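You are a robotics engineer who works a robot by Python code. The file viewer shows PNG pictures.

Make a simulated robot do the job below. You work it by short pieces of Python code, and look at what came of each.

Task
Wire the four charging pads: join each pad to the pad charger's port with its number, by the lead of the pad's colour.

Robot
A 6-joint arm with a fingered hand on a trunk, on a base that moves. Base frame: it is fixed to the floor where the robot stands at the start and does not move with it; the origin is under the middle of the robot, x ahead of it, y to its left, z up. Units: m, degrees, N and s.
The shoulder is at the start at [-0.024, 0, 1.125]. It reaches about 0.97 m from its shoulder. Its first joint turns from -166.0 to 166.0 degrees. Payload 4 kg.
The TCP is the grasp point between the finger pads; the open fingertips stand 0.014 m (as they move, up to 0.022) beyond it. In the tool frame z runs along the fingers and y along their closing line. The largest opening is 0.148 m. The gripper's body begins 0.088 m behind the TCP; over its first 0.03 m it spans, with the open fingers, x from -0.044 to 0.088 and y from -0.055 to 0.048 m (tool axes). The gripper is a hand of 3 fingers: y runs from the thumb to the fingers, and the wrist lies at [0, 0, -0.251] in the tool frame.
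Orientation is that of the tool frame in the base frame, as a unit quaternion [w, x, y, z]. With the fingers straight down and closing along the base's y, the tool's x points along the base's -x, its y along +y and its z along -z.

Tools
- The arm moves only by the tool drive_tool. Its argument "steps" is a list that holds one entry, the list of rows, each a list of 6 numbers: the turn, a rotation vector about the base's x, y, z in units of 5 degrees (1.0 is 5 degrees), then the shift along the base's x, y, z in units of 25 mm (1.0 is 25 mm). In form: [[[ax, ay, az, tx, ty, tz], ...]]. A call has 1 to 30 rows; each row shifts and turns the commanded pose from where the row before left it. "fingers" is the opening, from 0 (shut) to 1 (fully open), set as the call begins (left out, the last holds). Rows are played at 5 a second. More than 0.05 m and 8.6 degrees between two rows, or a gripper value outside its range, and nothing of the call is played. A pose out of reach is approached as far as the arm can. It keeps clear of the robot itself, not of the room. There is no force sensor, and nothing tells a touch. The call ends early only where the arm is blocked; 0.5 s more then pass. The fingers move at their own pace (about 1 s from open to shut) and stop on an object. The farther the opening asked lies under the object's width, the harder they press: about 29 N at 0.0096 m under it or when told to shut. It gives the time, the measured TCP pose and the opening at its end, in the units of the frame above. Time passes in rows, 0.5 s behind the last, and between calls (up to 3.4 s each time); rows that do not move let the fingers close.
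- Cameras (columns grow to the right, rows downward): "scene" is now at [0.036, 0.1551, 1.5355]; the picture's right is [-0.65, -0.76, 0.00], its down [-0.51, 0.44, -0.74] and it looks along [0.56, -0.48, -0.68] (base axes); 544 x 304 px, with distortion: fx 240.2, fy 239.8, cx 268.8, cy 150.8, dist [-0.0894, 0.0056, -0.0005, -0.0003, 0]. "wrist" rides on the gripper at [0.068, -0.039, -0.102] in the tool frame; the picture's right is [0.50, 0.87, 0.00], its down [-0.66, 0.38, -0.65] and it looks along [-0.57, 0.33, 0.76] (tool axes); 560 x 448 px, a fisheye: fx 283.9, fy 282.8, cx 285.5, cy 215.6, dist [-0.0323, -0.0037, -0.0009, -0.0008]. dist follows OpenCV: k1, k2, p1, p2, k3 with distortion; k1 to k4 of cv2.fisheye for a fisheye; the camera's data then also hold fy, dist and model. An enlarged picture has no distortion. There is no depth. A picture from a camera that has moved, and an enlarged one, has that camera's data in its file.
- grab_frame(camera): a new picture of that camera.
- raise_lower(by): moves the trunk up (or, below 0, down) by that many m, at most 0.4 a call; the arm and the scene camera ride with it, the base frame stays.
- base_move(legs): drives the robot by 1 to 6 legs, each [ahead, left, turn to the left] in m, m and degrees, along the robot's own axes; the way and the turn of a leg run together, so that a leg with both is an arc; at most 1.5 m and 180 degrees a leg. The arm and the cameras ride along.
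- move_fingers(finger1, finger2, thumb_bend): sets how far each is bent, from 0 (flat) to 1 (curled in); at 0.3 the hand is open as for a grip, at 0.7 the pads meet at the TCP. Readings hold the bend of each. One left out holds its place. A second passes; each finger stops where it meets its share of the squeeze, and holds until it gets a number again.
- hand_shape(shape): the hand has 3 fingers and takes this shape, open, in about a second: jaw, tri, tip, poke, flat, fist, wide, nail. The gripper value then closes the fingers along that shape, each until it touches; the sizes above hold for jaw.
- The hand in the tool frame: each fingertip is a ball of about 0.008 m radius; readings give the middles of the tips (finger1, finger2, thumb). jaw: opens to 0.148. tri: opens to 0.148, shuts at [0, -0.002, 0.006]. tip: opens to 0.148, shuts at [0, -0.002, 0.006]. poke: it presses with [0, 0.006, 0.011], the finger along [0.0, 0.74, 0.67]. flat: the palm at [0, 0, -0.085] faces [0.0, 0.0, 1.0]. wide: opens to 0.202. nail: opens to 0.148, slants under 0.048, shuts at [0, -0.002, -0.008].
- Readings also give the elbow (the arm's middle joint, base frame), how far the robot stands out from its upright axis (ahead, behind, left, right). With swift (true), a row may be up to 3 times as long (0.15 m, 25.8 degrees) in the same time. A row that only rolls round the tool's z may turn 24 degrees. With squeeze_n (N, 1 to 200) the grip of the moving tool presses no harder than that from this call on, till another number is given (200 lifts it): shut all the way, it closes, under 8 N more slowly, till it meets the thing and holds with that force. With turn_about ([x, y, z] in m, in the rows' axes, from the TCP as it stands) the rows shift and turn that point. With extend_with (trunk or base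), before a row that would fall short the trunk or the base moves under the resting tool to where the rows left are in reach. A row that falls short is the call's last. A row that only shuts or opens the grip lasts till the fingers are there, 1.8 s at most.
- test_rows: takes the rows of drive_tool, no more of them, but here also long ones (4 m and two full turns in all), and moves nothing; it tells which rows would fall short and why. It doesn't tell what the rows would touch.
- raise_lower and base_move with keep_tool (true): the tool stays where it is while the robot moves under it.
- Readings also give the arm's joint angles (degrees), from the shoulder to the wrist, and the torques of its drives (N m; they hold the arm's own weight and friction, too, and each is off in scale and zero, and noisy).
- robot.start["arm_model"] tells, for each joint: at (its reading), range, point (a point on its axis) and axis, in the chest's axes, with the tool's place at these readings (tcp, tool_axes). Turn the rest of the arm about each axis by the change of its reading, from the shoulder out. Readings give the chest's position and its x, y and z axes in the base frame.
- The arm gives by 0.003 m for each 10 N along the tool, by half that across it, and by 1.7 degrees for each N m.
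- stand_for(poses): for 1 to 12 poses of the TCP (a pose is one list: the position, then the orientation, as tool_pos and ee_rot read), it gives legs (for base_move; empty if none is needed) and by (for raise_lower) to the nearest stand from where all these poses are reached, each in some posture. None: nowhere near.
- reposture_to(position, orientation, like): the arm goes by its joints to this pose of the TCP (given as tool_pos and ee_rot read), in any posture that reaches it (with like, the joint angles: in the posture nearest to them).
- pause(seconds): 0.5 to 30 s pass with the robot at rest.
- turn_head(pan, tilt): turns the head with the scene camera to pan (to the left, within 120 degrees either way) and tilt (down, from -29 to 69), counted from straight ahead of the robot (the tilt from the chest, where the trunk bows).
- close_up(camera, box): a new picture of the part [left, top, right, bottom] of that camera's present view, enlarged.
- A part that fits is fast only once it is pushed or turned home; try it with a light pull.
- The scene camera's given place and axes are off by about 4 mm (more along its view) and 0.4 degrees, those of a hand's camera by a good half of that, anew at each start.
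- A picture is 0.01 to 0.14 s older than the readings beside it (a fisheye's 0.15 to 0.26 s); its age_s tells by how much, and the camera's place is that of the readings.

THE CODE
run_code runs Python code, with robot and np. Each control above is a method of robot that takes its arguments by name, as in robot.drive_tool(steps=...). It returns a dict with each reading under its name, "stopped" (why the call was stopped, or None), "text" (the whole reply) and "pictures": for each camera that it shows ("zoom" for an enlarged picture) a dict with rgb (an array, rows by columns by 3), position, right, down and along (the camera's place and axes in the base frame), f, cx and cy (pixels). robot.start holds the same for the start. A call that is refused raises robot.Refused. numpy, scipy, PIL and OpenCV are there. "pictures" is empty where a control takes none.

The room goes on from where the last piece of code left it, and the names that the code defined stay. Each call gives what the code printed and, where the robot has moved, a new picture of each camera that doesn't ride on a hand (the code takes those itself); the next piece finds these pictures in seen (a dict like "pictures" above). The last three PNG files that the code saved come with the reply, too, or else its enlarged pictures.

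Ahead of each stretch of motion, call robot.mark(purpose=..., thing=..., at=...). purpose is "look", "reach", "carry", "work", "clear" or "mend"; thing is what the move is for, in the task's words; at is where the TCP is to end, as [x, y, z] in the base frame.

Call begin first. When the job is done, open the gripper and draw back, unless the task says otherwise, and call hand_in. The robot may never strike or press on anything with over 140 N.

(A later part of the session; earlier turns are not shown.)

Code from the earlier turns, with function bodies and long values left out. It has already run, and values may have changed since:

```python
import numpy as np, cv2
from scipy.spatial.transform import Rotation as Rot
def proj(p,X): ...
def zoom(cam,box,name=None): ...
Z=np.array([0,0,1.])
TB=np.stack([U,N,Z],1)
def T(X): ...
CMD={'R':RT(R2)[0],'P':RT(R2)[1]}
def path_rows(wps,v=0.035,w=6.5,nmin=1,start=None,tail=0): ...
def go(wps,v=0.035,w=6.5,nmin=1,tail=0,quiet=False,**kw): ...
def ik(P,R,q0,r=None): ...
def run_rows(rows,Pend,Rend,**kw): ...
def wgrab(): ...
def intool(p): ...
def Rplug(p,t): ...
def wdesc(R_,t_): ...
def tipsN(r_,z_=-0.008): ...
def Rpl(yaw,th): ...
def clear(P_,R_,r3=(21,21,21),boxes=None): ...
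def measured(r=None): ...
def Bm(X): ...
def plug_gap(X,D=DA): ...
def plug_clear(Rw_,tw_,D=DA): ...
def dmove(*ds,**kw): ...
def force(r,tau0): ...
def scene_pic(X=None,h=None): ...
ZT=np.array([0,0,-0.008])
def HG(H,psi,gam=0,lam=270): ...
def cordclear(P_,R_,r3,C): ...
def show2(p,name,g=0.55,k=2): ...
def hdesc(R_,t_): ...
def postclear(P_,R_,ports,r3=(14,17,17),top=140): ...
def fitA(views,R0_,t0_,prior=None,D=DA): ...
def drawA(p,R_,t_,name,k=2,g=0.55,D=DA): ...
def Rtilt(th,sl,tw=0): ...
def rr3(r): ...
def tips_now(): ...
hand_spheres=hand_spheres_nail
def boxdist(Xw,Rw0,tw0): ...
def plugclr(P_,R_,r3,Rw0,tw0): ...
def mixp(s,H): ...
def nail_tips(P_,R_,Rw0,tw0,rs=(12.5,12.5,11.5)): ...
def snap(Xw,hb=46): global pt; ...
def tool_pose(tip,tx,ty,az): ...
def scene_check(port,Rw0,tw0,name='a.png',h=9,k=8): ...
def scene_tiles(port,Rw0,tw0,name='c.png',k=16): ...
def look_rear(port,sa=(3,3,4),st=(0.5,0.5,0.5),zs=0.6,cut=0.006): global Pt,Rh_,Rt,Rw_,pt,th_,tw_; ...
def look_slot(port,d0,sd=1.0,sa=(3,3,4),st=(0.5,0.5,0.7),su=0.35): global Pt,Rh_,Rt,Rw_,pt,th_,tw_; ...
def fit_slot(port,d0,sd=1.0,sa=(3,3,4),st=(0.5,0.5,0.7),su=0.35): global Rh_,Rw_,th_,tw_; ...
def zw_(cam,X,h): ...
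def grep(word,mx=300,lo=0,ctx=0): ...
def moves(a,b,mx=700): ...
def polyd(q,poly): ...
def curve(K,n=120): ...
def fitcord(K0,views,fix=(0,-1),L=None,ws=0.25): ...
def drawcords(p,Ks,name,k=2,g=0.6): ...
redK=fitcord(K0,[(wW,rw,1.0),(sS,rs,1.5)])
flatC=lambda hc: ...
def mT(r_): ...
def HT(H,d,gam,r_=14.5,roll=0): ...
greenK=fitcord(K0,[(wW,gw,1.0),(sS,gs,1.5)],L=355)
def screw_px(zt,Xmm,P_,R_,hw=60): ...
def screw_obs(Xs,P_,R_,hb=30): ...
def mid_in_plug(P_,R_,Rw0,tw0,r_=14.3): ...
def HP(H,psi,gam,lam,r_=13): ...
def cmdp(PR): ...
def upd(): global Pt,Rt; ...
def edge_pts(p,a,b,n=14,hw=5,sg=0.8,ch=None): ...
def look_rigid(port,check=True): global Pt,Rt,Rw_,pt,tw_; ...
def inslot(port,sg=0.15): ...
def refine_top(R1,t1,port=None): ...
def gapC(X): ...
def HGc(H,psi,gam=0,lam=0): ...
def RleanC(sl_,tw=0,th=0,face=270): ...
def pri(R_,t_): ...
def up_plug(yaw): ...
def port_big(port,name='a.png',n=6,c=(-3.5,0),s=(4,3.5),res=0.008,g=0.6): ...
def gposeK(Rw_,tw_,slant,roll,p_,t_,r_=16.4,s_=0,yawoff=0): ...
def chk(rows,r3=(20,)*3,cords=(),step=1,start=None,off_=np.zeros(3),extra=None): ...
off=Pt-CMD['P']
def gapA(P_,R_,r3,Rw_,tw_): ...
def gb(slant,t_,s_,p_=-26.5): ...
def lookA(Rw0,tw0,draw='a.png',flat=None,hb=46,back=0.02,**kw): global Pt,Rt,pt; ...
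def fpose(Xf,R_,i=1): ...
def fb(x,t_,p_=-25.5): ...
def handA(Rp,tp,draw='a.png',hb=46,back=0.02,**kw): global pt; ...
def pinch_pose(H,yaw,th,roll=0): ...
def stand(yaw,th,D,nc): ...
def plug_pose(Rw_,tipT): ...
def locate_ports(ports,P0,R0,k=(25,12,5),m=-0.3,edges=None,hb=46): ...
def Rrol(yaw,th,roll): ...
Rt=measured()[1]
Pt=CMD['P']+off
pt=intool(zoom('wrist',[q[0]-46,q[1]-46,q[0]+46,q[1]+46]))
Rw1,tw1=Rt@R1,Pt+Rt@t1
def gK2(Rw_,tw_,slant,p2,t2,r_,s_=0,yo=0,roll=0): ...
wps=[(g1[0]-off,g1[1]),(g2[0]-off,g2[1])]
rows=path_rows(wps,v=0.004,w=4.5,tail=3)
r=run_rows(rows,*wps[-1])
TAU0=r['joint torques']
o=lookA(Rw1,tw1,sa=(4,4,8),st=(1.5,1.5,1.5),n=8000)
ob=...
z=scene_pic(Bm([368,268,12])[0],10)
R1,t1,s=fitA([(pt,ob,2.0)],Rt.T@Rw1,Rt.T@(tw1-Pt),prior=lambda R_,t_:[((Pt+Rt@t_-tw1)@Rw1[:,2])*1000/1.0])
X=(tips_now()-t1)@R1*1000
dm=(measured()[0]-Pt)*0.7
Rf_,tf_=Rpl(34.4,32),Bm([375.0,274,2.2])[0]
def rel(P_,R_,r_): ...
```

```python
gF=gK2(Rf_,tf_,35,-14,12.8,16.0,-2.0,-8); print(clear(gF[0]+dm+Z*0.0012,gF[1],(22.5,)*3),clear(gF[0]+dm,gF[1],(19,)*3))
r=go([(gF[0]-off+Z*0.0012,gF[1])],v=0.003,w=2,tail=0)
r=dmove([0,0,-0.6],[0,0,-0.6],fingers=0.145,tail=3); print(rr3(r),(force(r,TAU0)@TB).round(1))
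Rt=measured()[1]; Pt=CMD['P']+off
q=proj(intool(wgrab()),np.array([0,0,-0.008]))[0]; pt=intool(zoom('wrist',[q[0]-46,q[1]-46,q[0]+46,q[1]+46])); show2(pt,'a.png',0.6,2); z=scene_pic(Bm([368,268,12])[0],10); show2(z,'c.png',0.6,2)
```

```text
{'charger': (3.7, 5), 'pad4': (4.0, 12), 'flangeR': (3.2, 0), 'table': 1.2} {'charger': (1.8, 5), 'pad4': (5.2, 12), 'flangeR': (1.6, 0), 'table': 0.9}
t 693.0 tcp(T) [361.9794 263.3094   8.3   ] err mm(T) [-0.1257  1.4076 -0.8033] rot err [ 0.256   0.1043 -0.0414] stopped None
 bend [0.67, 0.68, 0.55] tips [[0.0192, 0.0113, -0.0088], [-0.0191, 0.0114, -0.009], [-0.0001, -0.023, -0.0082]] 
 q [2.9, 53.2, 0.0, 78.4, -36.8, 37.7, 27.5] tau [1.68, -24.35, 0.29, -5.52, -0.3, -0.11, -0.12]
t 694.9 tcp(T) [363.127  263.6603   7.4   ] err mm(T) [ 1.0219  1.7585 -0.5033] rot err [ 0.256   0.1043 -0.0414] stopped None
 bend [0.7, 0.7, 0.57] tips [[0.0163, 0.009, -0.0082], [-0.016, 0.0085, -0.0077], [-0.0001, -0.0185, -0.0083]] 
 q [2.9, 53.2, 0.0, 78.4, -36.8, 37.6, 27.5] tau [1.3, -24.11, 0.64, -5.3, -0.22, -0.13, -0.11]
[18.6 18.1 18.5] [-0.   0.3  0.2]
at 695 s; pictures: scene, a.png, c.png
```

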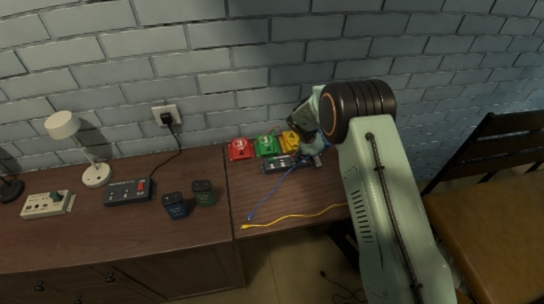

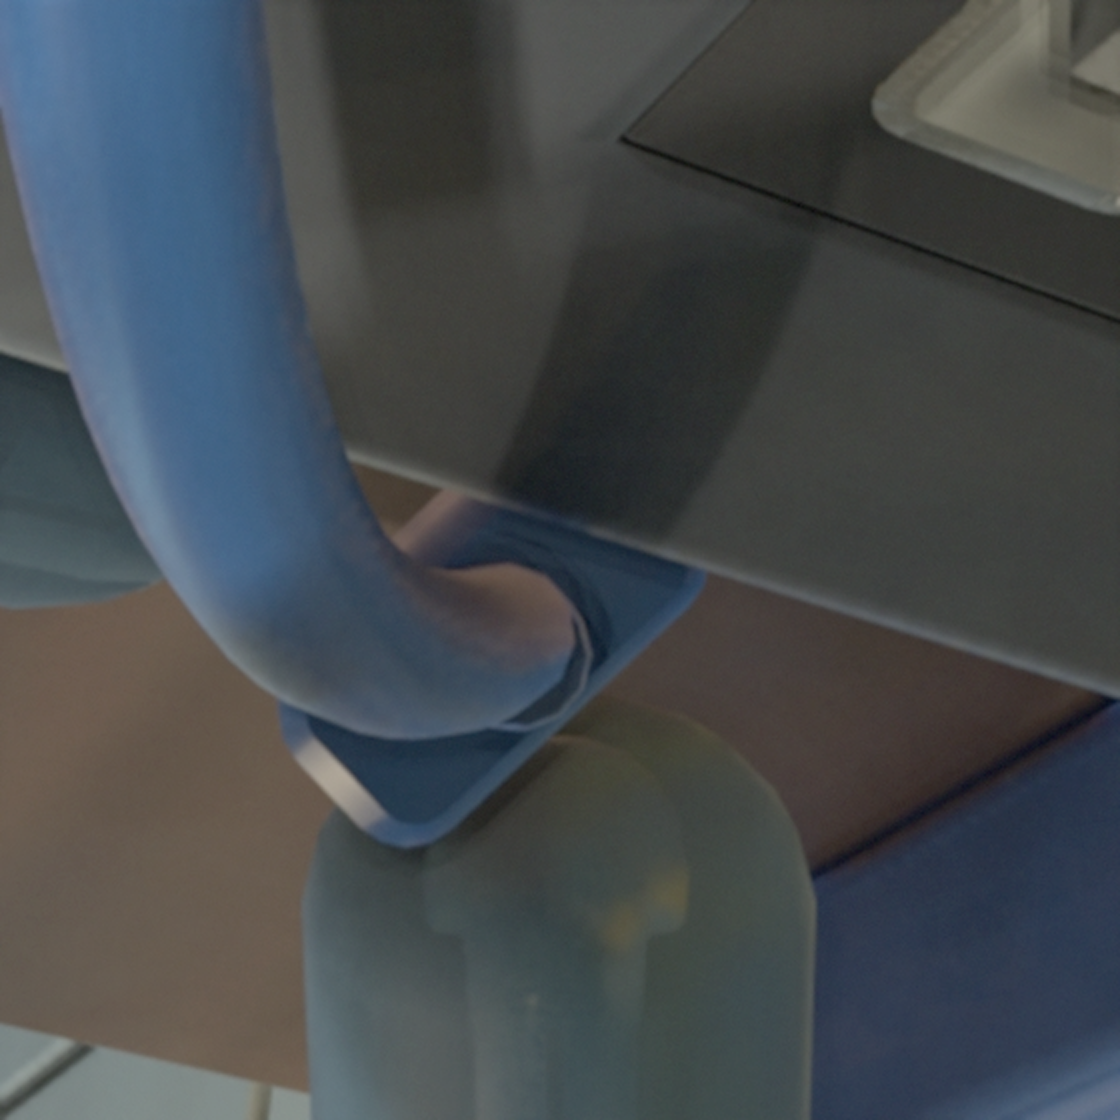

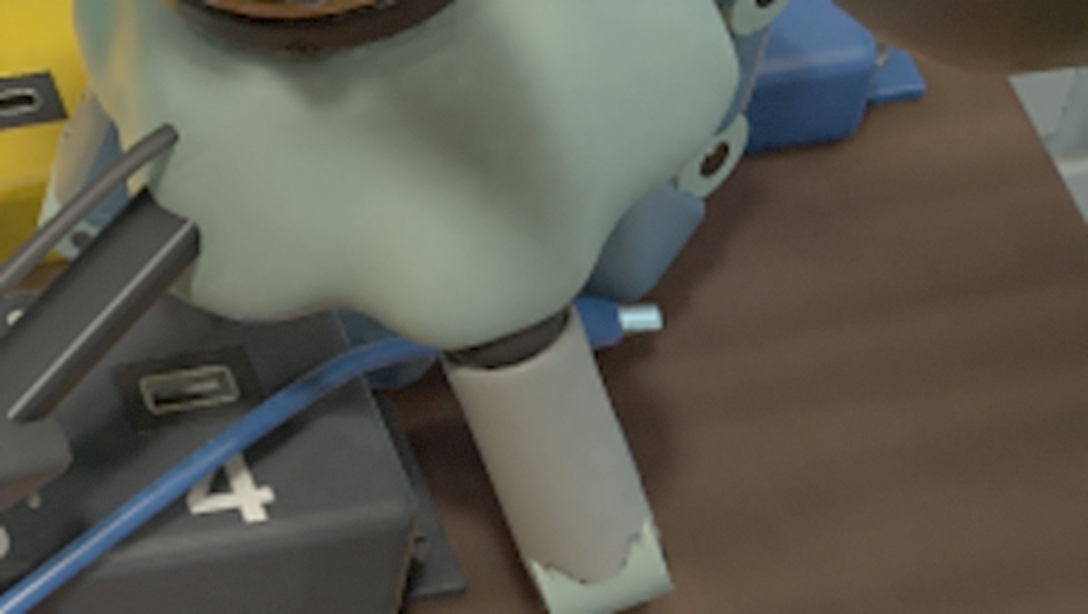

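```python
ob={'body':[(278,712),(290,755),(330,800),(372,836),(408,848),(440,835),(560,728),(690,605),(706,575),(398,528),(440,492)],'rear':[(310,725),(345,765),(385,808),(412,822),(440,812),(640,632),(684,585)]}
obs={'shell':[(640,306),(660,306),(662,328),(640,331)],'body':[(600,300),(621,310),(619,340),(600,348)]}
zt=dict(z); zt['position']=Rt.T@(np.array(z['position'])-Pt)
for k_ in ('right','down','along'): zt[k_]=Rt.T@np.array(z[k_])
best=[]
for yw in (15,30):
    R1,t1,s=fitA([(pt,ob,2.0),(zt,obs,4.0)],Rt.T@Rrol(yw,30,-45),Rt.T@(Bm([382,266,7])[0]-Pt)); print(wdesc(Rt@R1,Pt+Rt@t1),s.sd.round(2),round(s.cost,1)); best.append((s.cost,R1,t1))
_,R1,t1=min(best,key=lambda x:x[0])
X=(tips_now()-t1)@R1*1000; print(X.round(1).tolist(),plug_gap(X).round(1)); drawA(pt,R1,t1,'a.png'); drawA(z,Rt@R1,Pt+Rt@t1,'c.png'); show2(wgrab(),'b.png',0.7,2); print(hdesc(R1,t1))
```

```text
tip [384.51 267.66   3.26] axis [ 0.836  0.263 -0.481] (yaw 17.5) top [0.061 0.827 0.559] [0.71 0.54 1.19 0.59 1.62 0.99] 4.2
tip [384.51 267.66   3.26] axis [ 0.836  0.263 -0.481] (yaw 17.5) top [0.061 0.827 0.559] [0.71 0.54 1.19 0.5  1.62 1.03] 4.2
[[19.5, 5.5, -34.4], [-5.7, 12.4, -16.0], [-4.2, -16.2, -30.8]] [12.4  8.5 12.2]
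tool tip [-19.09   3.92  12.33] axis tilt x -35.36 y 11.27 normal az 103.9
at 695 s; pictures: scene, a.png, c.png, b.png
```

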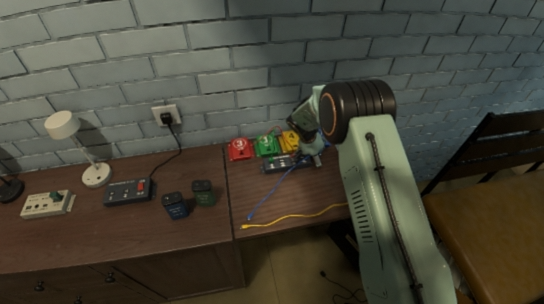

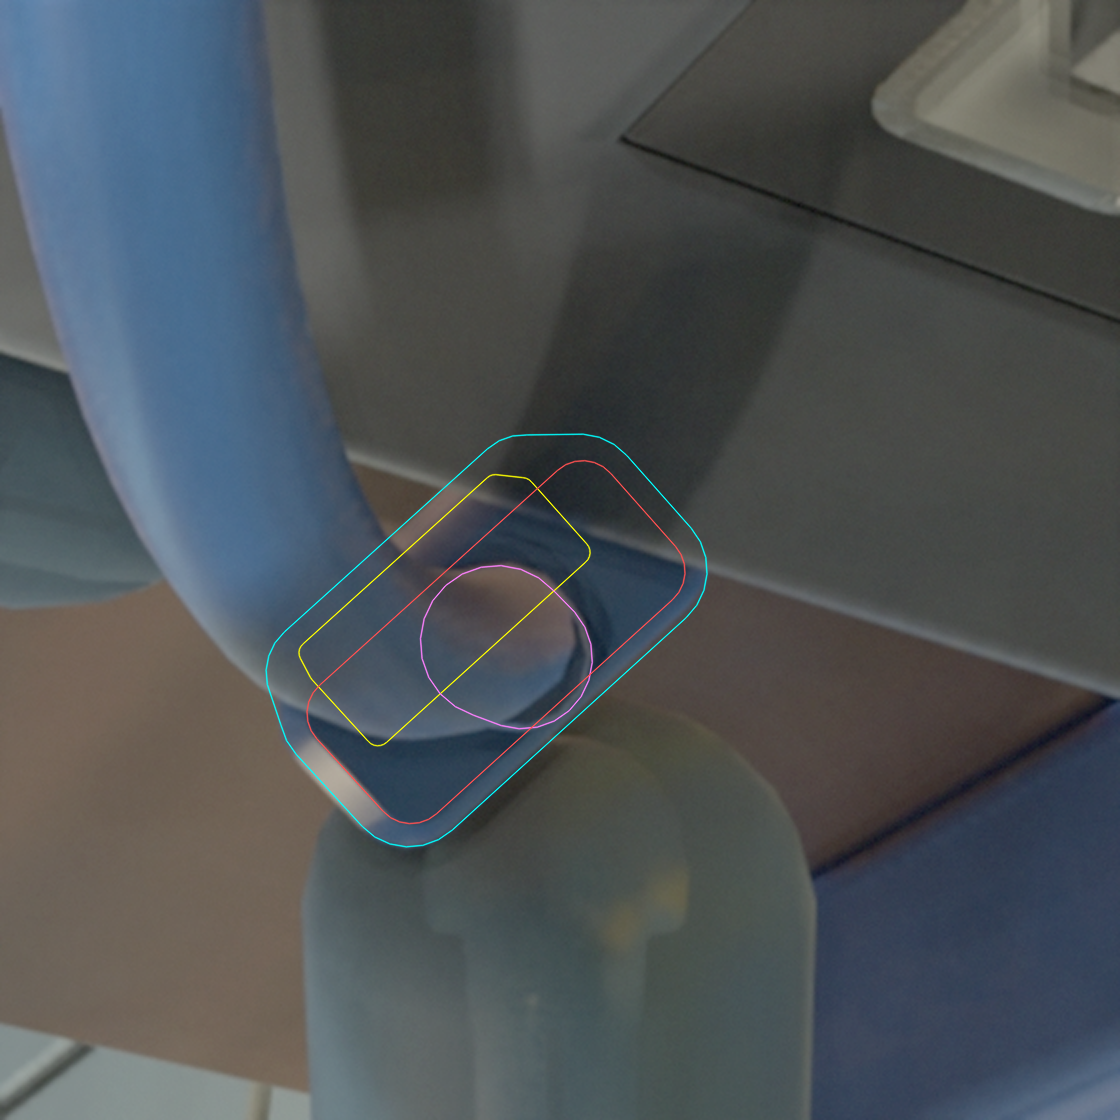

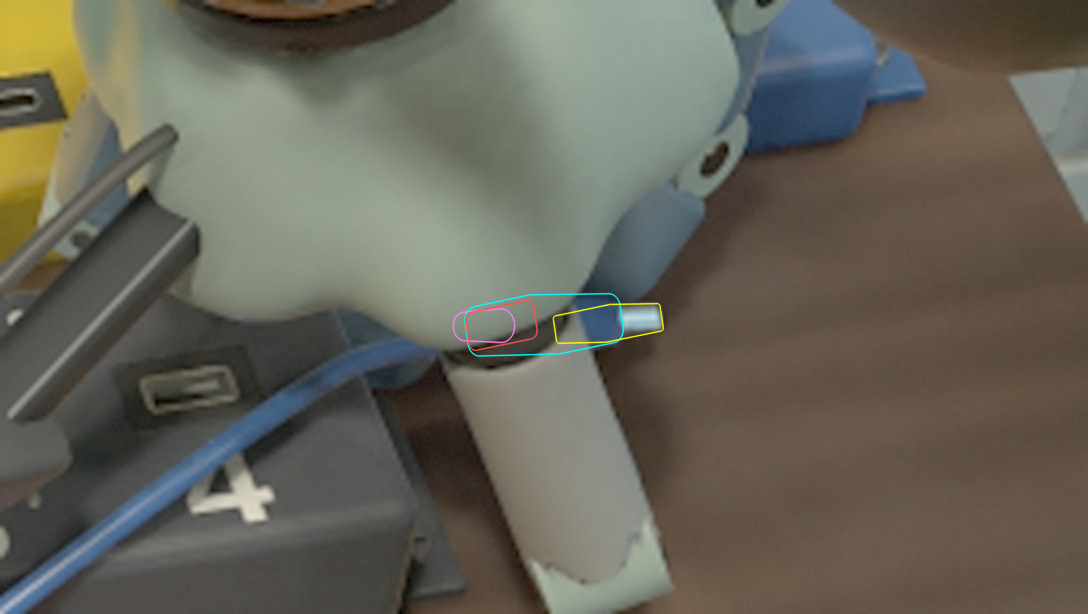

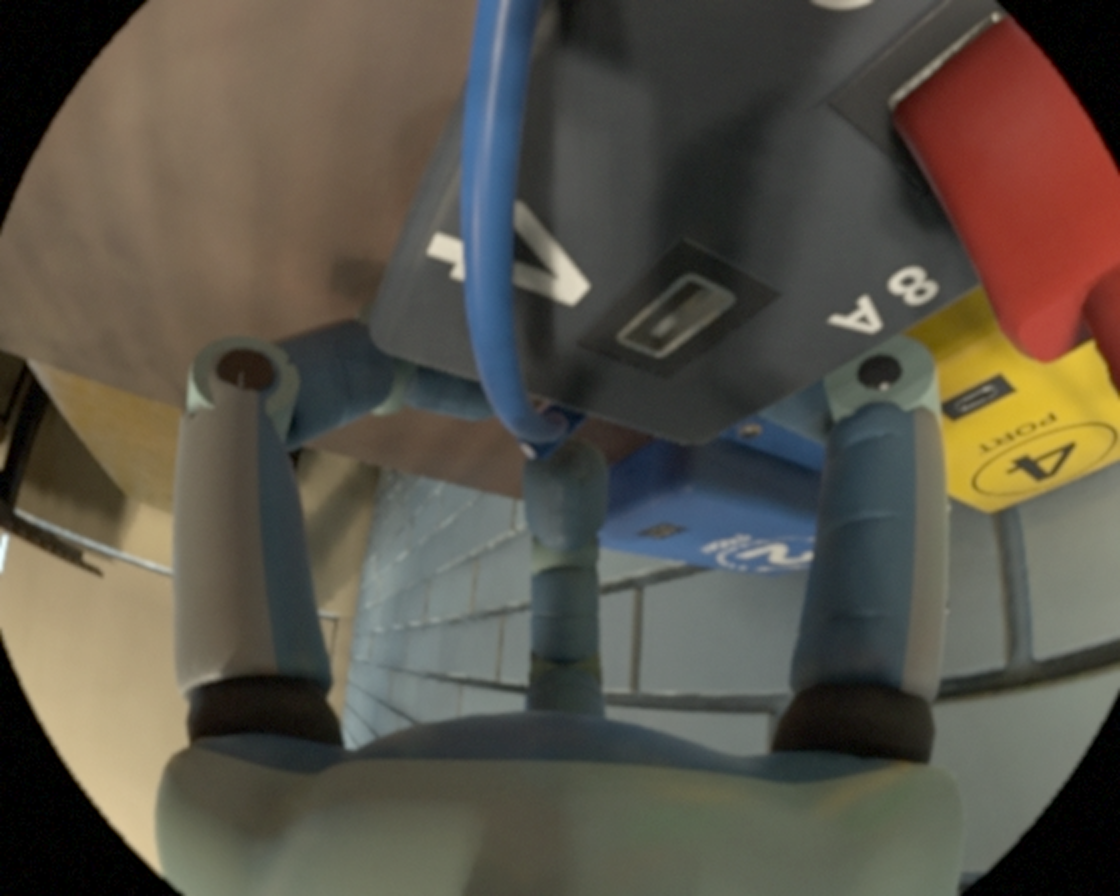

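```python
Rw3,tw3=Rt@R1,Pt+Rt@t1
eF1=np.array([np.cos(np.radians(30)),np.sin(np.radians(30)),0]); nT=np.array([np.cos(np.radians(120)),np.sin(np.radians(120)),0])
def gripT1(slant,pM=-19.5,sM=-1.5,r_=13.8):
    """plug in the tool frame: faces pinched by thumb and finger 2, finger 1 at its narrow side"""
    ax=np.array([0,0,1.])*np.cos(np.radians(slant))-eF1*np.sin(np.radians(slant)); Rp=Rplug(ax,nT)
    M=ZT-eF1*r_/2000; return Rp,M-Rp@np.array([sM,0,pM])/1000
for slant in (18,25,32):
  Rp,tp=gripT1(slant)
  for th,sl_,hh in ((14,-5,35),(12,0,32.5),(4,0,30),(0,0,28)):
    Rw_=Rtilt(th,sl_); R_=Rw_@Rp.T; P_=Bm([219.5,246.3,hh])[0]-R_@tp
    print(slant,th,sl_,(-R_[:,2]@TB).round(2),clear(P_,R_,(13.5,)*3).get('charger'),postclear(P_,R_,[1,3],(13.5,)*3,66),postclear(P_,R_,[1,3],(13.5,)*3,80),ik(P_,R_,np.array([5,45,0,85,20,40,-60.]))[0].round(0))
print(((tipsN(0.0138)-tp)@Rp*1000).round(1))
pw=intool(wgrab()); cam=np.array(pw['position'])
for slant in (10,18,25,32):
    Rp,tp=gripT1(slant); Xs,rad=hand_spheres((13.5,)*3); out=[]
    for c in ([6,-2.2,0],[0,-2.2,0],[-6,-2.2,0],[6,-2.2,-6],[7.75,-3,-12.5]):
        X=(tp+Rp@np.array(c)/1000)*1000; d=X-cam*1000; L=np.linalg.norm(d); d/=L
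        out.append(round(float((np.linalg.norm(np.cross(Xs[:57]-cam*1000,d),axis=1)-rad[:57]).min()),1))
    print(slant,out)
```

```text
18 14 -5 [ 0.39 -0.23  0.89] (7.3, 43) {1: (8, 4), 3: (15, 19)} {1: (8, 0), 3: (15, 18)} [  8.  45.   0.  90.  47.  36. -78.]
18 12 0 [ 0.31 -0.2   0.93] (6.6, 38) {1: (4, -1), 3: (17, 22)} {1: (4, -3), 3: (17, 21)} [  5.  44.   0.  89.  37.  34. -67.]
18 4 0 [ 0.31 -0.07  0.95] (6.1, 38) {1: (2, -6), 3: (19, 25)} {1: (2, -7), 3: (19, 25)} [  5.  48.   0.  80.  27.  45. -55.]
18 0 0 [ 0.31 -0.    0.95] (4.9, 19) {1: (0, -7), 3: (20, 26)} {1: (0, -9), 3: (20, 26)} [  5.  51.   0.  75.  24.  51. -51.]
25 14 -5 [ 0.5  -0.22  0.84] (5.8, 43) {1: (11, 9), 3: (14, 19)} {1: (11, 3), 3: (14, 18)} [ 10.  47.   0.  88.  54.  43. -85.]
25 12 0 [ 0.42 -0.19  0.89] (5.6, 43) {1: (6, 3), 3: (16, 22)} {1: (6, -1), 3: (16, 20)} [  8.  46.   0.  88.  46.  40. -77.]
25 4 0 [ 0.42 -0.06  0.9 ] (6.1, 38) {1: (5, -1), 3: (18, 24)} {1: (5, -4), 3: (18, 24)} [  8.  50.   0.  78.  36.  50. -64.]
25 0 0 [ 0.42 -0.    0.91] (5.0, 19) {1: (4, -2), 3: (20, 26)} {1: (4, -5), 3: (20, 26)} [  8.  52.   0.  74.  32.  55. -58.]
32 14 -5 [ 0.6  -0.21  0.77] (4.1, 43) {1: (14, 14), 3: (14, 19)} {1: (14, 7), 3: (14, 18)} [ 13.  50.   0.  86.  58.  50. -90.]
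32 12 0 [ 0.53 -0.18  0.83] (4.0, 43) {1: (9, 8), 3: (16, 22)} {1: (9, 2), 3: (16, 20)} [ 11.  49.   0.  85.  52.  47. -83.]
32 4 0 [ 0.53 -0.06  0.85] (5.1, 43) {1: (8, 4), 3: (18, 24)} {1: (8, -1), 3: (18, 24)} [ 10.  52.   0.  77.  42.  55. -70.]
32 0 0 [ 0.53 -0.    0.85] (4.9, 43) {1: (7, 3), 3: (20, 26)} {1: (7, -2), 3: (20, 26)} [ 10.  54.   0.  72.  39.  59. -64.]
[[ 16.1   0.  -30.5]
 [ -1.5  12.  -19.5]
 [ -1.5 -12.  -19.5]]
10 [2.1, -2.9, -7.6, 1.5, 2.8]
18 [-0.1, -5.1, -6.9, -0.1, 1.8]
25 [-2.1, -7.1, -5.6, -1.6, 0.9]
32 [-4.1, -7.9, -4.7, -3.2, -0.1]
at 695 s; pictures: none, as the robot has not moved
```

```python
r=dmove([1.2,0.5,0],[1.0,0.4,0],tail=0)
r=dmove([0,0,0],fingers=0.02,squeeze_n=5,tail=4); print(rr3(r),(force(r,TAU0)@TB).round(1))
Rt=measured()[1]; Pt=CMD['P']+off
q=proj(intool(wgrab()),np.array([0,0,-0.008]))[0]; pt=intool(zoom('wrist',[q[0]-46,q[1]-46,q[0]+46,q[1]+46])); show2(pt,'a.png',0.6,2); z=scene_pic(Bm([368,268,12])[0],10); show2(z,'c.png',0.6,2); show2(wgrab(),'b.png',0.7,2)
```

```text
t 695.9 tcp(T) [365.2071 263.3551   8.5   ] err mm(T) [0.902  0.5533 0.5967] rot err [ 0.256   0.1043 -0.0414] stopped None
 bend [0.7, 0.7, 0.57] tips [[0.0163, 0.009, -0.0082], [-0.0163, 0.0098, -0.0074], [-0.0001, -0.0185, -0.0083]] 
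 q [3.1, 53.3, 0.0, 78.2, -36.7, 37.6, 27.2] tau [1.2, -24.38, 0.31, -5.21, -0.29, -0.11, -0.06]
t 697.2 tcp(T) [364.612  263.5914   8.8   ] err mm(T) [0.3069 0.7897 0.8967] rot err [ 0.256   0.1043 -0.0414] stopped None
 bend [0.74, 0.73, 0.61] tips [[0.0093, 0.0049, -0.0092], [-0.01, 0.0061, -0.0086], [-0.0006, -0.0108, -0.0095]] 
 q [3.1, 53.3, 0.0, 78.2, -36.7, 37.7, 27.3] tau [2.0, -24.1, 0.12, -4.68, -0.31, -0.01, -0.09]
[10.5 11.7 10.8] [-0.  -0.7  1.1]
at 697 s; pictures: scene, a.png, c.png, b.png
```

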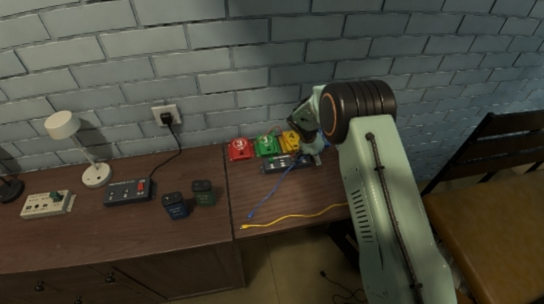

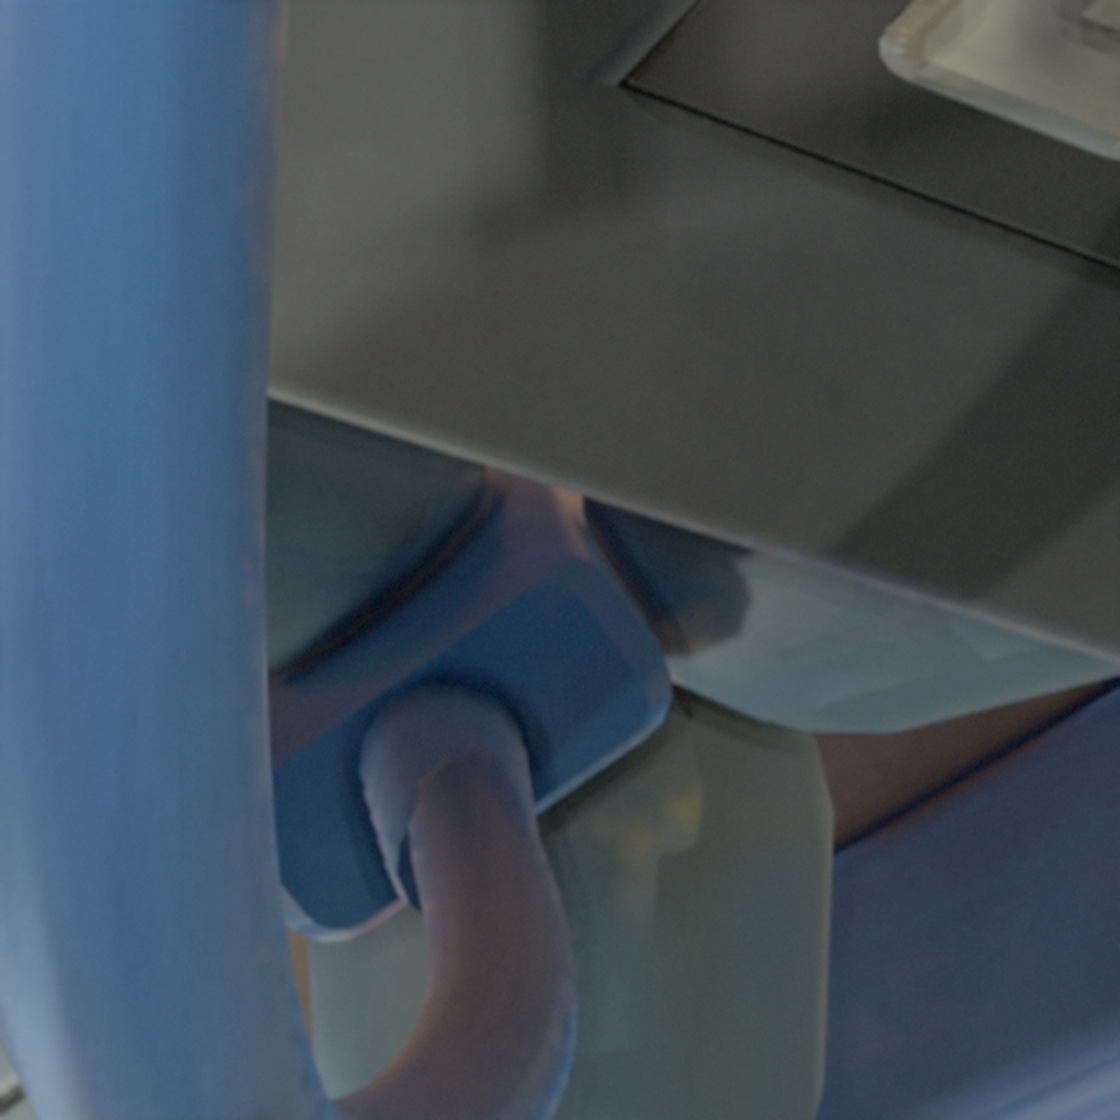

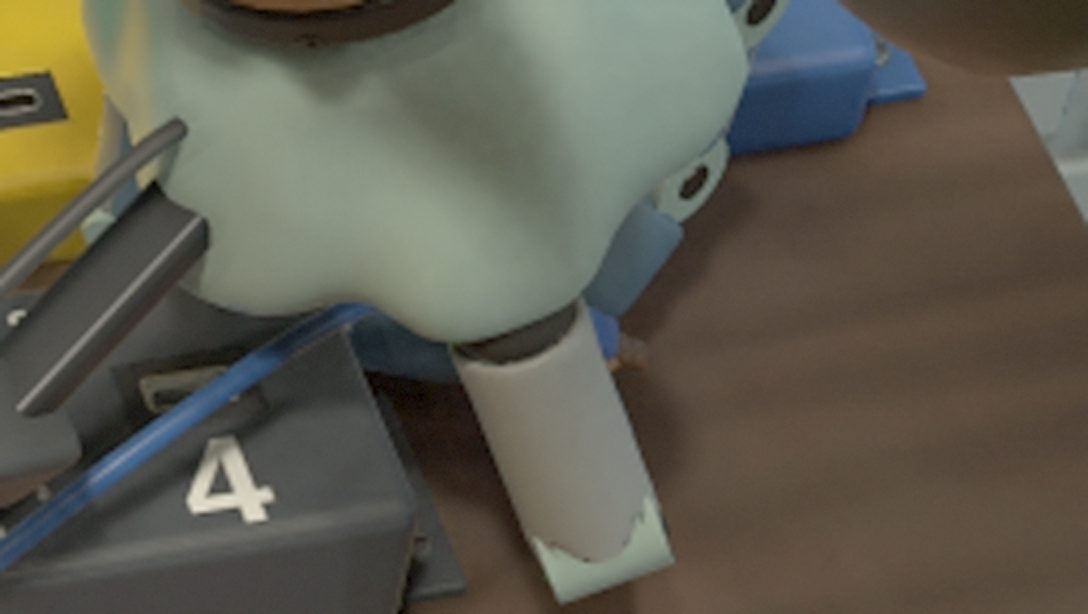

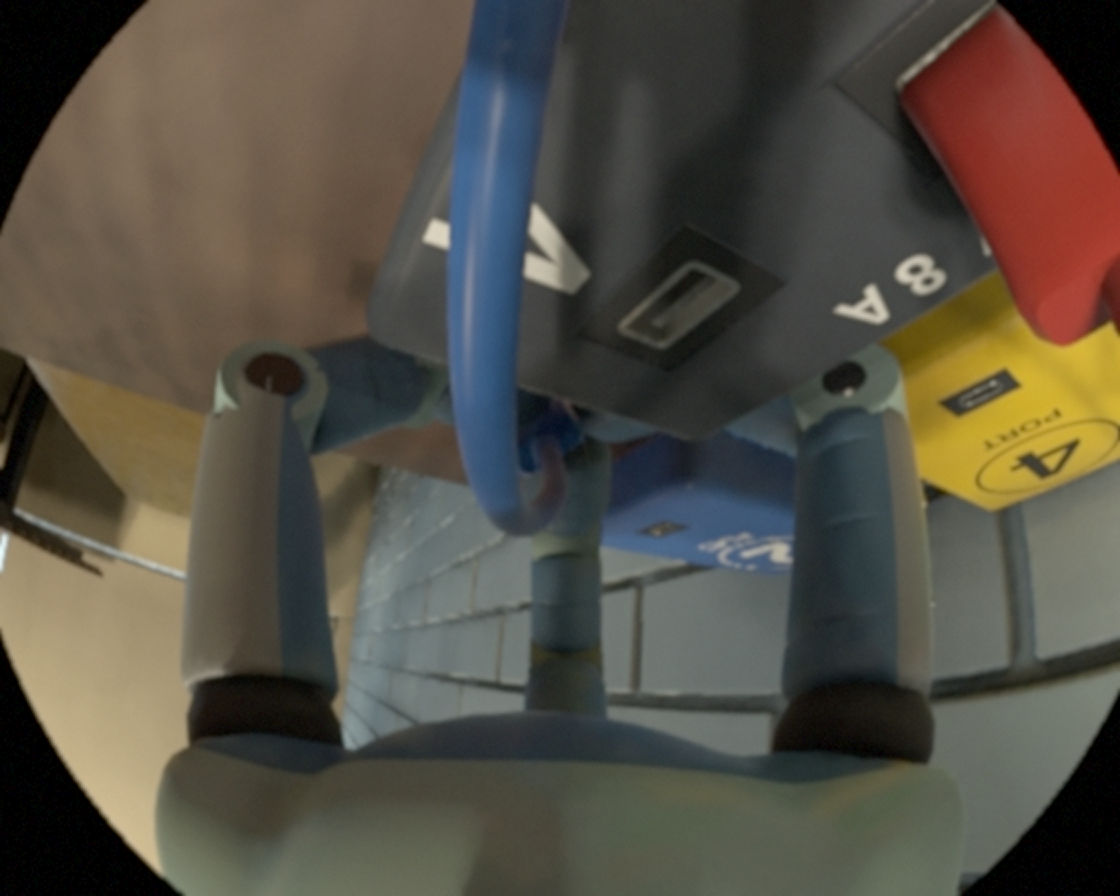

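```python
ob={'body':[(590,535),(620,585),(655,640),(671,685),(668,712),(645,740),(545,810),(398,908),(345,938),(310,938),(285,915)],'rear':[(280,765),(350,712),(440,650),(530,592),(556,588),(580,603),(628,672),(632,718),(560,790),(385,900),(335,925),(305,912)],'rel':[(362,760),(385,850),(528,770),(535,810),(440,683)]}
obs={'shell':[(640,340),(646,362),(628,368)],'body':[(612,322),(620,340),(612,360)]}
zt=dict(z); zt['position']=Rt.T@(np.array(z['position'])-Pt)
for k_ in ('right','down','along'): zt[k_]=Rt.T@np.array(z[k_])
best=[]
for sl_ in (10,25):
    Rp,tp=gripT1(sl_,-22,2)
    R1,t1,s=fitA([(pt,ob,2.0)],Rp,tp); print(hdesc(R1,t1),wdesc(Rt@R1,Pt+Rt@t1),s.sd.round(2),round(s.cost,1)); best.append((s.cost,R1,t1))
_,R1,t1=min(best,key=lambda x:x[0])
X=(tips_now()-t1)@R1*1000; print(X.round(1).tolist(),plug_gap(X).round(1)); drawA(pt,R1,t1,'a.png'); drawA(z,Rt@R1,Pt+Rt@t1,'c.png')
```

```text
tool tip [-14.43  -1.38  10.28] axis tilt x -24.24 y 4.45 normal az 115.1 tip [381.62 263.3    2.66] axis [ 0.725  0.17  -0.668] (yaw 13.2) top [0.281 0.811 0.512] [1.04 1.11 0.59 1.55 1.26 0.74] 7.1
tool tip [-14.52  -1.25  10.31] axis tilt x -24.30 y 4.65 normal az 115.0 tip [381.71 263.43   2.68] axis [ 0.726  0.173 -0.666] (yaw 13.4) top [0.278 0.811 0.514] [1.09 1.21 0.6  1.6  1.29 0.92] 7.1
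[[15.5, 2.1, -26.0], [0.4, 10.7, -18.0], [0.5, -8.3, -23.6]] [7.7 6.7 4.4]
at 697 s; pictures: scene, a.png, c.png
```

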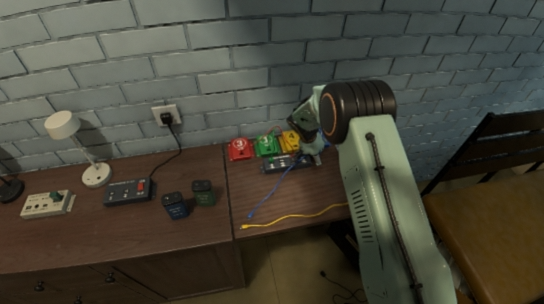

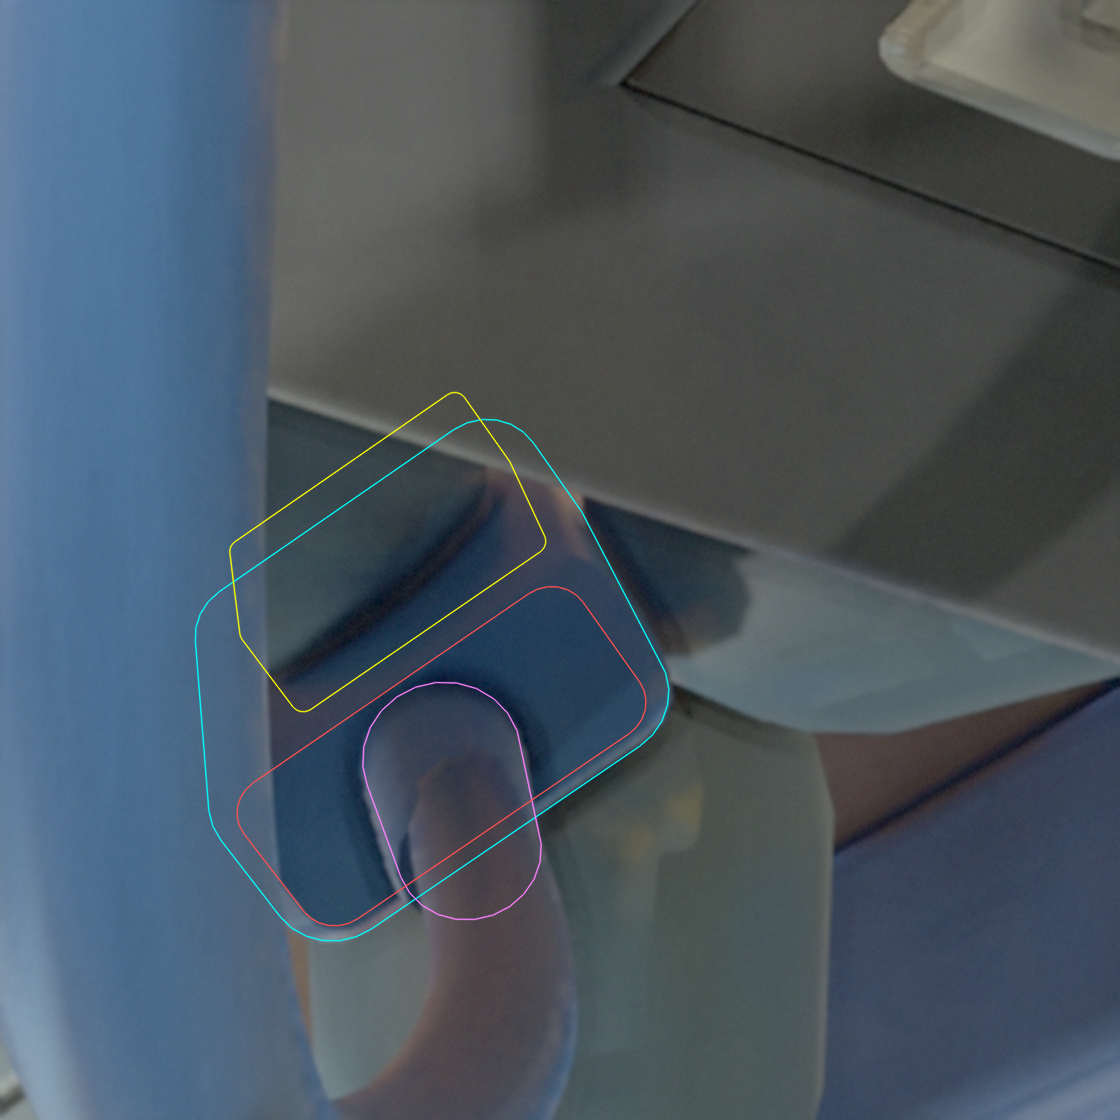

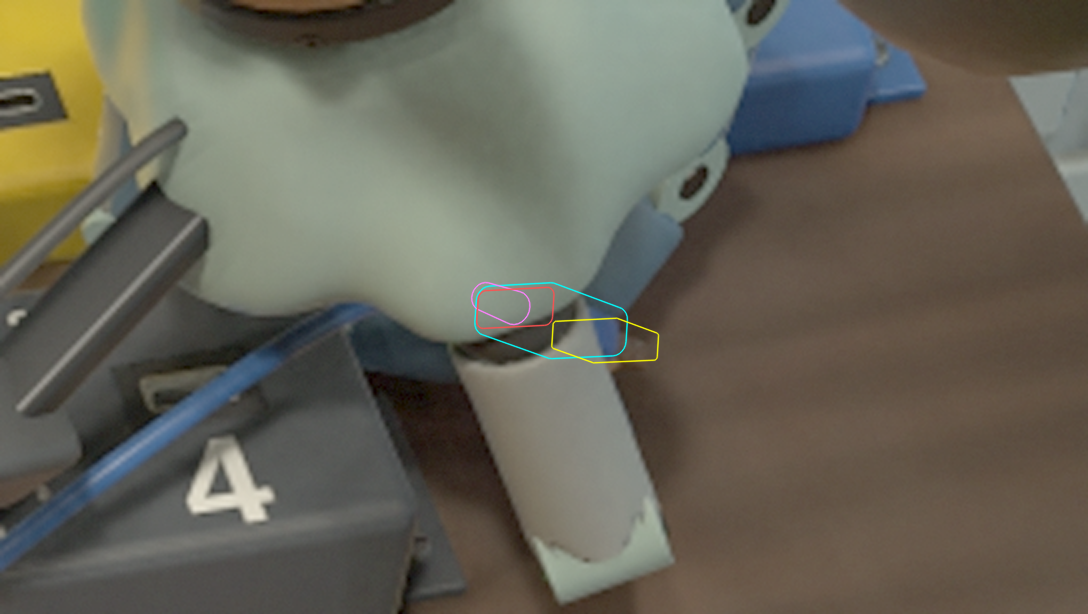

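```python
RpA,tpA=R1,t1-R1[:,2]*0.001
r3=(12.5,12.5,12.5)
def vis(P_,R_,camW,Xw,r3=r3):
    Xs,rad=hand_spheres(r3); Xs=P_*1000+Xs@R_.T; body=[(P_*1000+R_@np.array([0,0,-zz]),rr) for zz,rr in ((112,46),(150,38),(200,35),(250,40))]
    Xs=np.vstack([Xs,[b[0] for b in body]]); rad=np.r_[rad,[b[1] for b in body]]
    d=(camW-Xw)*1000; L=np.linalg.norm(d); d/=L; v=Xs-Xw*1000; s=np.clip(v@d,0,L-25); e=np.linalg.norm(v-s[:,None]*d,axis=1)-rad
    e[np.linalg.norm(Xs-camW*1000,axis=1)<30]=99; return round(float(e.min()),1)
sc=np.array(z['position']); print(T(sc)*1000)
for th,sl_,hh in ((14,0,40),(14,0,34),(12,0,32.5),(4,0,30),(14,8,35)):
    Rw_=Rtilt(th,sl_); R_=Rw_@RpA.T; tw_=Bm([219.5,246.3,hh])[0]; P_=tw_-R_@tpA
    pts=[tw_+Rw_@np.array(c)/1000 for c in ([6,-2.2,0],[0,-2.2,0],[-6,-2.2,0])]
    print(th,sl_,hh,(-R_[:,2]@TB).round(2),clear(P_,R_,r3).get('charger'),postclear(P_,R_,[1,3],r3,75),[cordclear(P_,R_,r3,curve(K)) for K in (redK,greenK)],'wrist',[vis(P_,R_,P_+R_@cam,X) for X in pts],'scene',[vis(P_,R_,sc,X) for X in pts])
print((Rw_[:,0]@TB).round(2))
```

```text
[  49.6469 -304.0731  728.1   ]
14 0 40 [0.33 0.04 0.94] None {1: (8, -4), 3: (18, 23)} [(5.3, 34), (-8.4, 5)] wrist [-1.2, -5.0, -4.0] scene [1.4, -4.3, -6.5]
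14 0 34 [0.33 0.04 0.94] (9.8, 19) {1: (4, -6), 3: (17, 23)} [(6.1, 34), (-7.5, 5)] wrist [-1.2, -5.0, -4.0] scene [1.3, -4.3, -6.5]
12 0 32.5 [0.33 0.07 0.94] (8.1, 19) {1: (3, -7), 3: (18, 24)} [(8.4, 35), (-8.5, 5)] wrist [-1.2, -5.0, -4.0] scene [1.4, -4.0, -6.3]
4 0 30 [0.33 0.2  0.92] (4.6, 19) {1: (1, -8), 3: (20, 26)} [(16.1, 36), (-8.8, 5)] wrist [-1.2, -5.0, -4.0] scene [2.5, -1.9, -4.4]
14 8 35 [0.19 0.04 0.98] (10.6, 19) {1: (0, -9), 3: (20, 26)} [(-1.5, 34), (-8.0, 5)] wrist [-1.2, -5.0, -4.0] scene [-1.2, -6.8, -6.9]
[-0.99  0.   -0.14]
at 697 s; pictures: none, as the robot has not moved
```

```python
def gripT(e,f,pM=-20.5,sM=0.5,r_=11.3,tw=0):
    Rp=Rplug(np.array([0,0,1.]),nT); Rp=Rot.from_rotvec(np.array([0,0,np.radians(tw)])).as_matrix()@Rp
    Rp=Rot.from_rotvec(-Rp[:,1]*np.radians(e)).as_matrix()@Rp; Rp=Rot.from_rotvec(-Rp[:,0]*np.radians(f)).as_matrix()@Rp
    M=ZT-eF1*r_/2000; return Rp,M-Rp@np.array([sM,0.5,pM])/1000
print(hdesc(*gripT(19,15)),'|',hdesc(RpA,tpA))
r3=(11,11.3,11.3)
for e in (8,16,24):
  for f in (0,-10,-20):
    Rp,tp=gripT(e,f); out=[]
    for th,hh in ((14,32.8),(10,31.6),(4,30)):
        Rw_=Rtilt(th,0); R_=Rw_@Rp.T; tw_=Bm([219.5,246.3,hh])[0]; P_=tw_-R_@tp
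        out.append((clear(P_,R_,r3).get('charger')[0],postclear(P_,R_,[1],r3,64)[1],postclear(P_,R_,[1],r3,80)[1][1]))
    Rw_=Rtilt(14,0); R_=Rw_@Rp.T; P_=tw_-R_@tp; pts=[tw_+Rw_@np.array(c)/1000 for c in ([6,-2.2,0],[0,-2.2,0],[-6,-2.2,0])]
    print(e,f,out,'wrist',[vis(P_,R_,P_+R_@cam,X,r3) for X in pts],'scene',[vis(P_,R_,sc,X,r3) for X in pts],ik(P_,R_,np.array([5,45,0,85,20,40,-60.]))[0].round(0)[4:])
```

```text
tool tip [-13.33  -2.13  10.68] axis tilt x -23.69 y 3.84 normal az 115.0 | tool tip [-14.11  -1.33   9.41] axis tilt x -24.30 y 4.65 normal az 115.0
8 0 [(7.8, (0, -4), -4), (7.6, (-1, -6), -7), (7.2, (-2, -9), -9)] wrist [1.4, -3.1, -5.3] scene [-11.1, -6.1, -8.0] [ 20.  25. -50.]
8 -10 [(4.5, (0, -2), -2), (5.1, (-1, -4), -4), (5.5, (-2, -7), -7)] wrist [2.1, -1.7, -4.8] scene [-7.6, -7.2, -5.9] [ 52.  11. -83.]
8 -20 [(-0.5, (0, 0), 0), (0.1, (-1, -2), -2), (1.3, (-3, -6), -6)] wrist [3.0, -0.2, -3.6] scene [-5.5, -10.0, -14.3] [ 138.   13. -170.]
16 0 [(7.6, (4, 0), -2), (7.6, (3, -2), -4), (7.2, (2, -5), -7)] wrist [-0.7, -4.8, -7.7] scene [-4.5, -8.8, -13.0] [ 37.  30. -68.]
16 -10 [(2.8, (4, 2), 0), (3.4, (3, 0), -2), (4.6, (1, -4), -5)] wrist [0.4, -2.8, -6.5] scene [0.5, -5.1, -6.0] [  67.   20. -100.]
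16 -20 [(-2.1, (4, 4), 3), (-1.5, (3, 1), 1), (-0.4, (1, -2), -3)] wrist [1.6, -2.0, -4.7] scene [0.2, -5.5, -5.6] [ 113.   21. -149.]
24 0 [(5.8, (7, 5), 0), (6.5, (6, 3), -2), (7.2, (5, 1), -4)] wrist [-2.7, -5.7, -6.9] scene [0.9, -4.6, -6.3] [ 48.  37. -80.]
24 -10 [(1.0, (7, 6), 4), (1.6, (6, 4), 1), (2.8, (5, 1), -2)] wrist [-1.2, -4.8, -6.1] scene [0.5, -5.1, -5.8] [  71.   30. -107.]
24 -20 [(-3.9, (7, 8), 7), (-3.2, (6, 6), 4), (-2.1, (5, 3), 1)] wrist [0.5, -3.6, -7.0] scene [0.2, -5.5, -5.6] [ 100.   30. -140.]
at 697 s; pictures: none, as the robot has not moved
```

```python
r3=(11,11.5,11.3)
gW=plug_pose(Rtilt(16,0),[224,196,44]); print((T(gW[0]+gW[1]@ZT)*1000).round(1),(-gW[1][:,2]@TB).round(2),((gW[1]@eF1)@TB).round(2))
H1=T(CMD['P']+CMD['R']@ZT)*1000
wps=[HG(H1+[7,0,15],152,22,205),HG([366,248,64],157,11,205),HG([335,192,72],168,2,200),HG([268,165,70],178,11,0),gW]
rows=path_rows(wps,v=0.017,w=6,tail=3)
chk(rows,r3,[redK,greenK],off_=off,step=2,extra=lambda P_,R_:(plug_clear(R_@RpA,P_+R_@tpA),postclear(P_,R_,[1,3],r3,100)))
```

```text
[217.5 188.7  65.7] [0.33 0.   0.95] [-0.95 -0.01  0.33]
[364. 263.  20.] {'charger': (2.2, 8), 'pad4': (12.9, 5), 'flangeR': (9.2, 1), 'table': 8.7} [(11.4, 60), (63.2, 62)] [  4.  52.   0.  79. -36.  37.  24.] ({}, {1: (63, 67), 3: (16, 7)})
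[367. 256.  48.] {'charger': (10.0, 5), 'table': 37.3} [(43.6, 12), (74.6, 62)] [  7.  48.   0.  80. -21.  37.   4.] ({}, {1: (96, 86), 3: (43, 29)})
[359. 236.  65.] {'table': 55.1} [(36.5, 12), (83.7, 62)] [  9.  45.   0.  82.  -9.  41. -11.] ({}, {1: (115, 108), 3: (45, 34)})
[343. 208.  69.] {'table': 59.5} [(38.1, 12), (94.6, 12)] [  9.  42.   0.  87.  -4.  41. -21.] ({}, {1: (106, 102), 3: (45, 28)})
[322. 188.  71.] {'table': 61.8} [(50.5, 12), (82.3, 12)] [  9.  40.   0.  91.   3.  41. -31.] ({}, {1: (99, 93), 3: (49, 38)})
[293. 176.  70.] {'table': 60.5} [(56.3, 5), (67.6, 12)] [  9.  39.   0.  94.  11.  41. -42.] ({}, {1: (91, 81), 3: (53, 52)})
[264. 170.  69.] {'table': 58.7} [(42.4, 24), (56.9, 12)] [  8.  39.   0.  95.  19.  42. -51.] ({}, {1: (79, 73), 3: (40, 36)})
[236. 182.  66.] {'table': 56.0} [(19.4, 31), (36.1, 15)] [  7.  41.   0.  92.  25.  44. -55.] ({}, {1: (59, 54), 3: (25, 10)})
[218. 190.  65.] {'table': 54.2} [(8.9, 31), (22.6, 16)] [  6.  42.   0.  90.  28.  46. -58.] ({}, {1: (44, 44), 3: (21, 0)})
rows 20 bad 0
at 697 s; pictures: none, as the robot has not moved
```

```python
gW=plug_pose(Rtilt(12,0,10),[218,192,44])
wps=[HG(H1+[7,0,15],152,22,205),HG([366,248,64],157,11,205),HG([335,192,72],170,2,200),HG([268,163,70],184,11,10),gW]
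rows=path_rows(wps,v=0.017,w=6,tail=3)
robot.mark(purpose='carry',thing='wide plug of the blue lead to port 2',at=[float(x) for x in Bm([217,243,48])[0]])
r=run_rows(rows,*gW); TAU0=r['joint torques']; print(rr3(r))
Rt=measured()[1]; Pt=CMD['P']+off
q=proj(intool(wgrab()),np.array([-0.003,0,-0.006]))[0]; pt=intool(zoom('wrist',[q[0]-46,q[1]-46,q[0]+46,q[1]+46])); show2(pt,'a.png',0.55,2); show2(wgrab(),'b.png',0.7,2)
z=scene_pic(Bm([222,185,55])[0],14); show2(z,'c.png',0.6,2)
```

```text
t 701.3 tcp(T) [209.1643 185.1138  59.    ] err mm(T) [-0.7251  0.9712  0.4556] rot err [ 0.0484 -0.1537 -0.533 ] stopped None
 bend [0.74, 0.73, 0.61] tips [[0.0093, 0.0049, -0.0092], [-0.01, 0.0061, -0.0086], [-0.0006, -0.0108, -0.0095]] 
 q [4.9, 45.3, 0.0, 84.0, 22.3, 54.1, -59.2] tau [1.92, -22.83, 0.87, -4.99, 0.25, 0.0, -0.16]
[10.5 11.7 10.8]
at 702 s; pictures: scene, a.png, b.png, c.png
```

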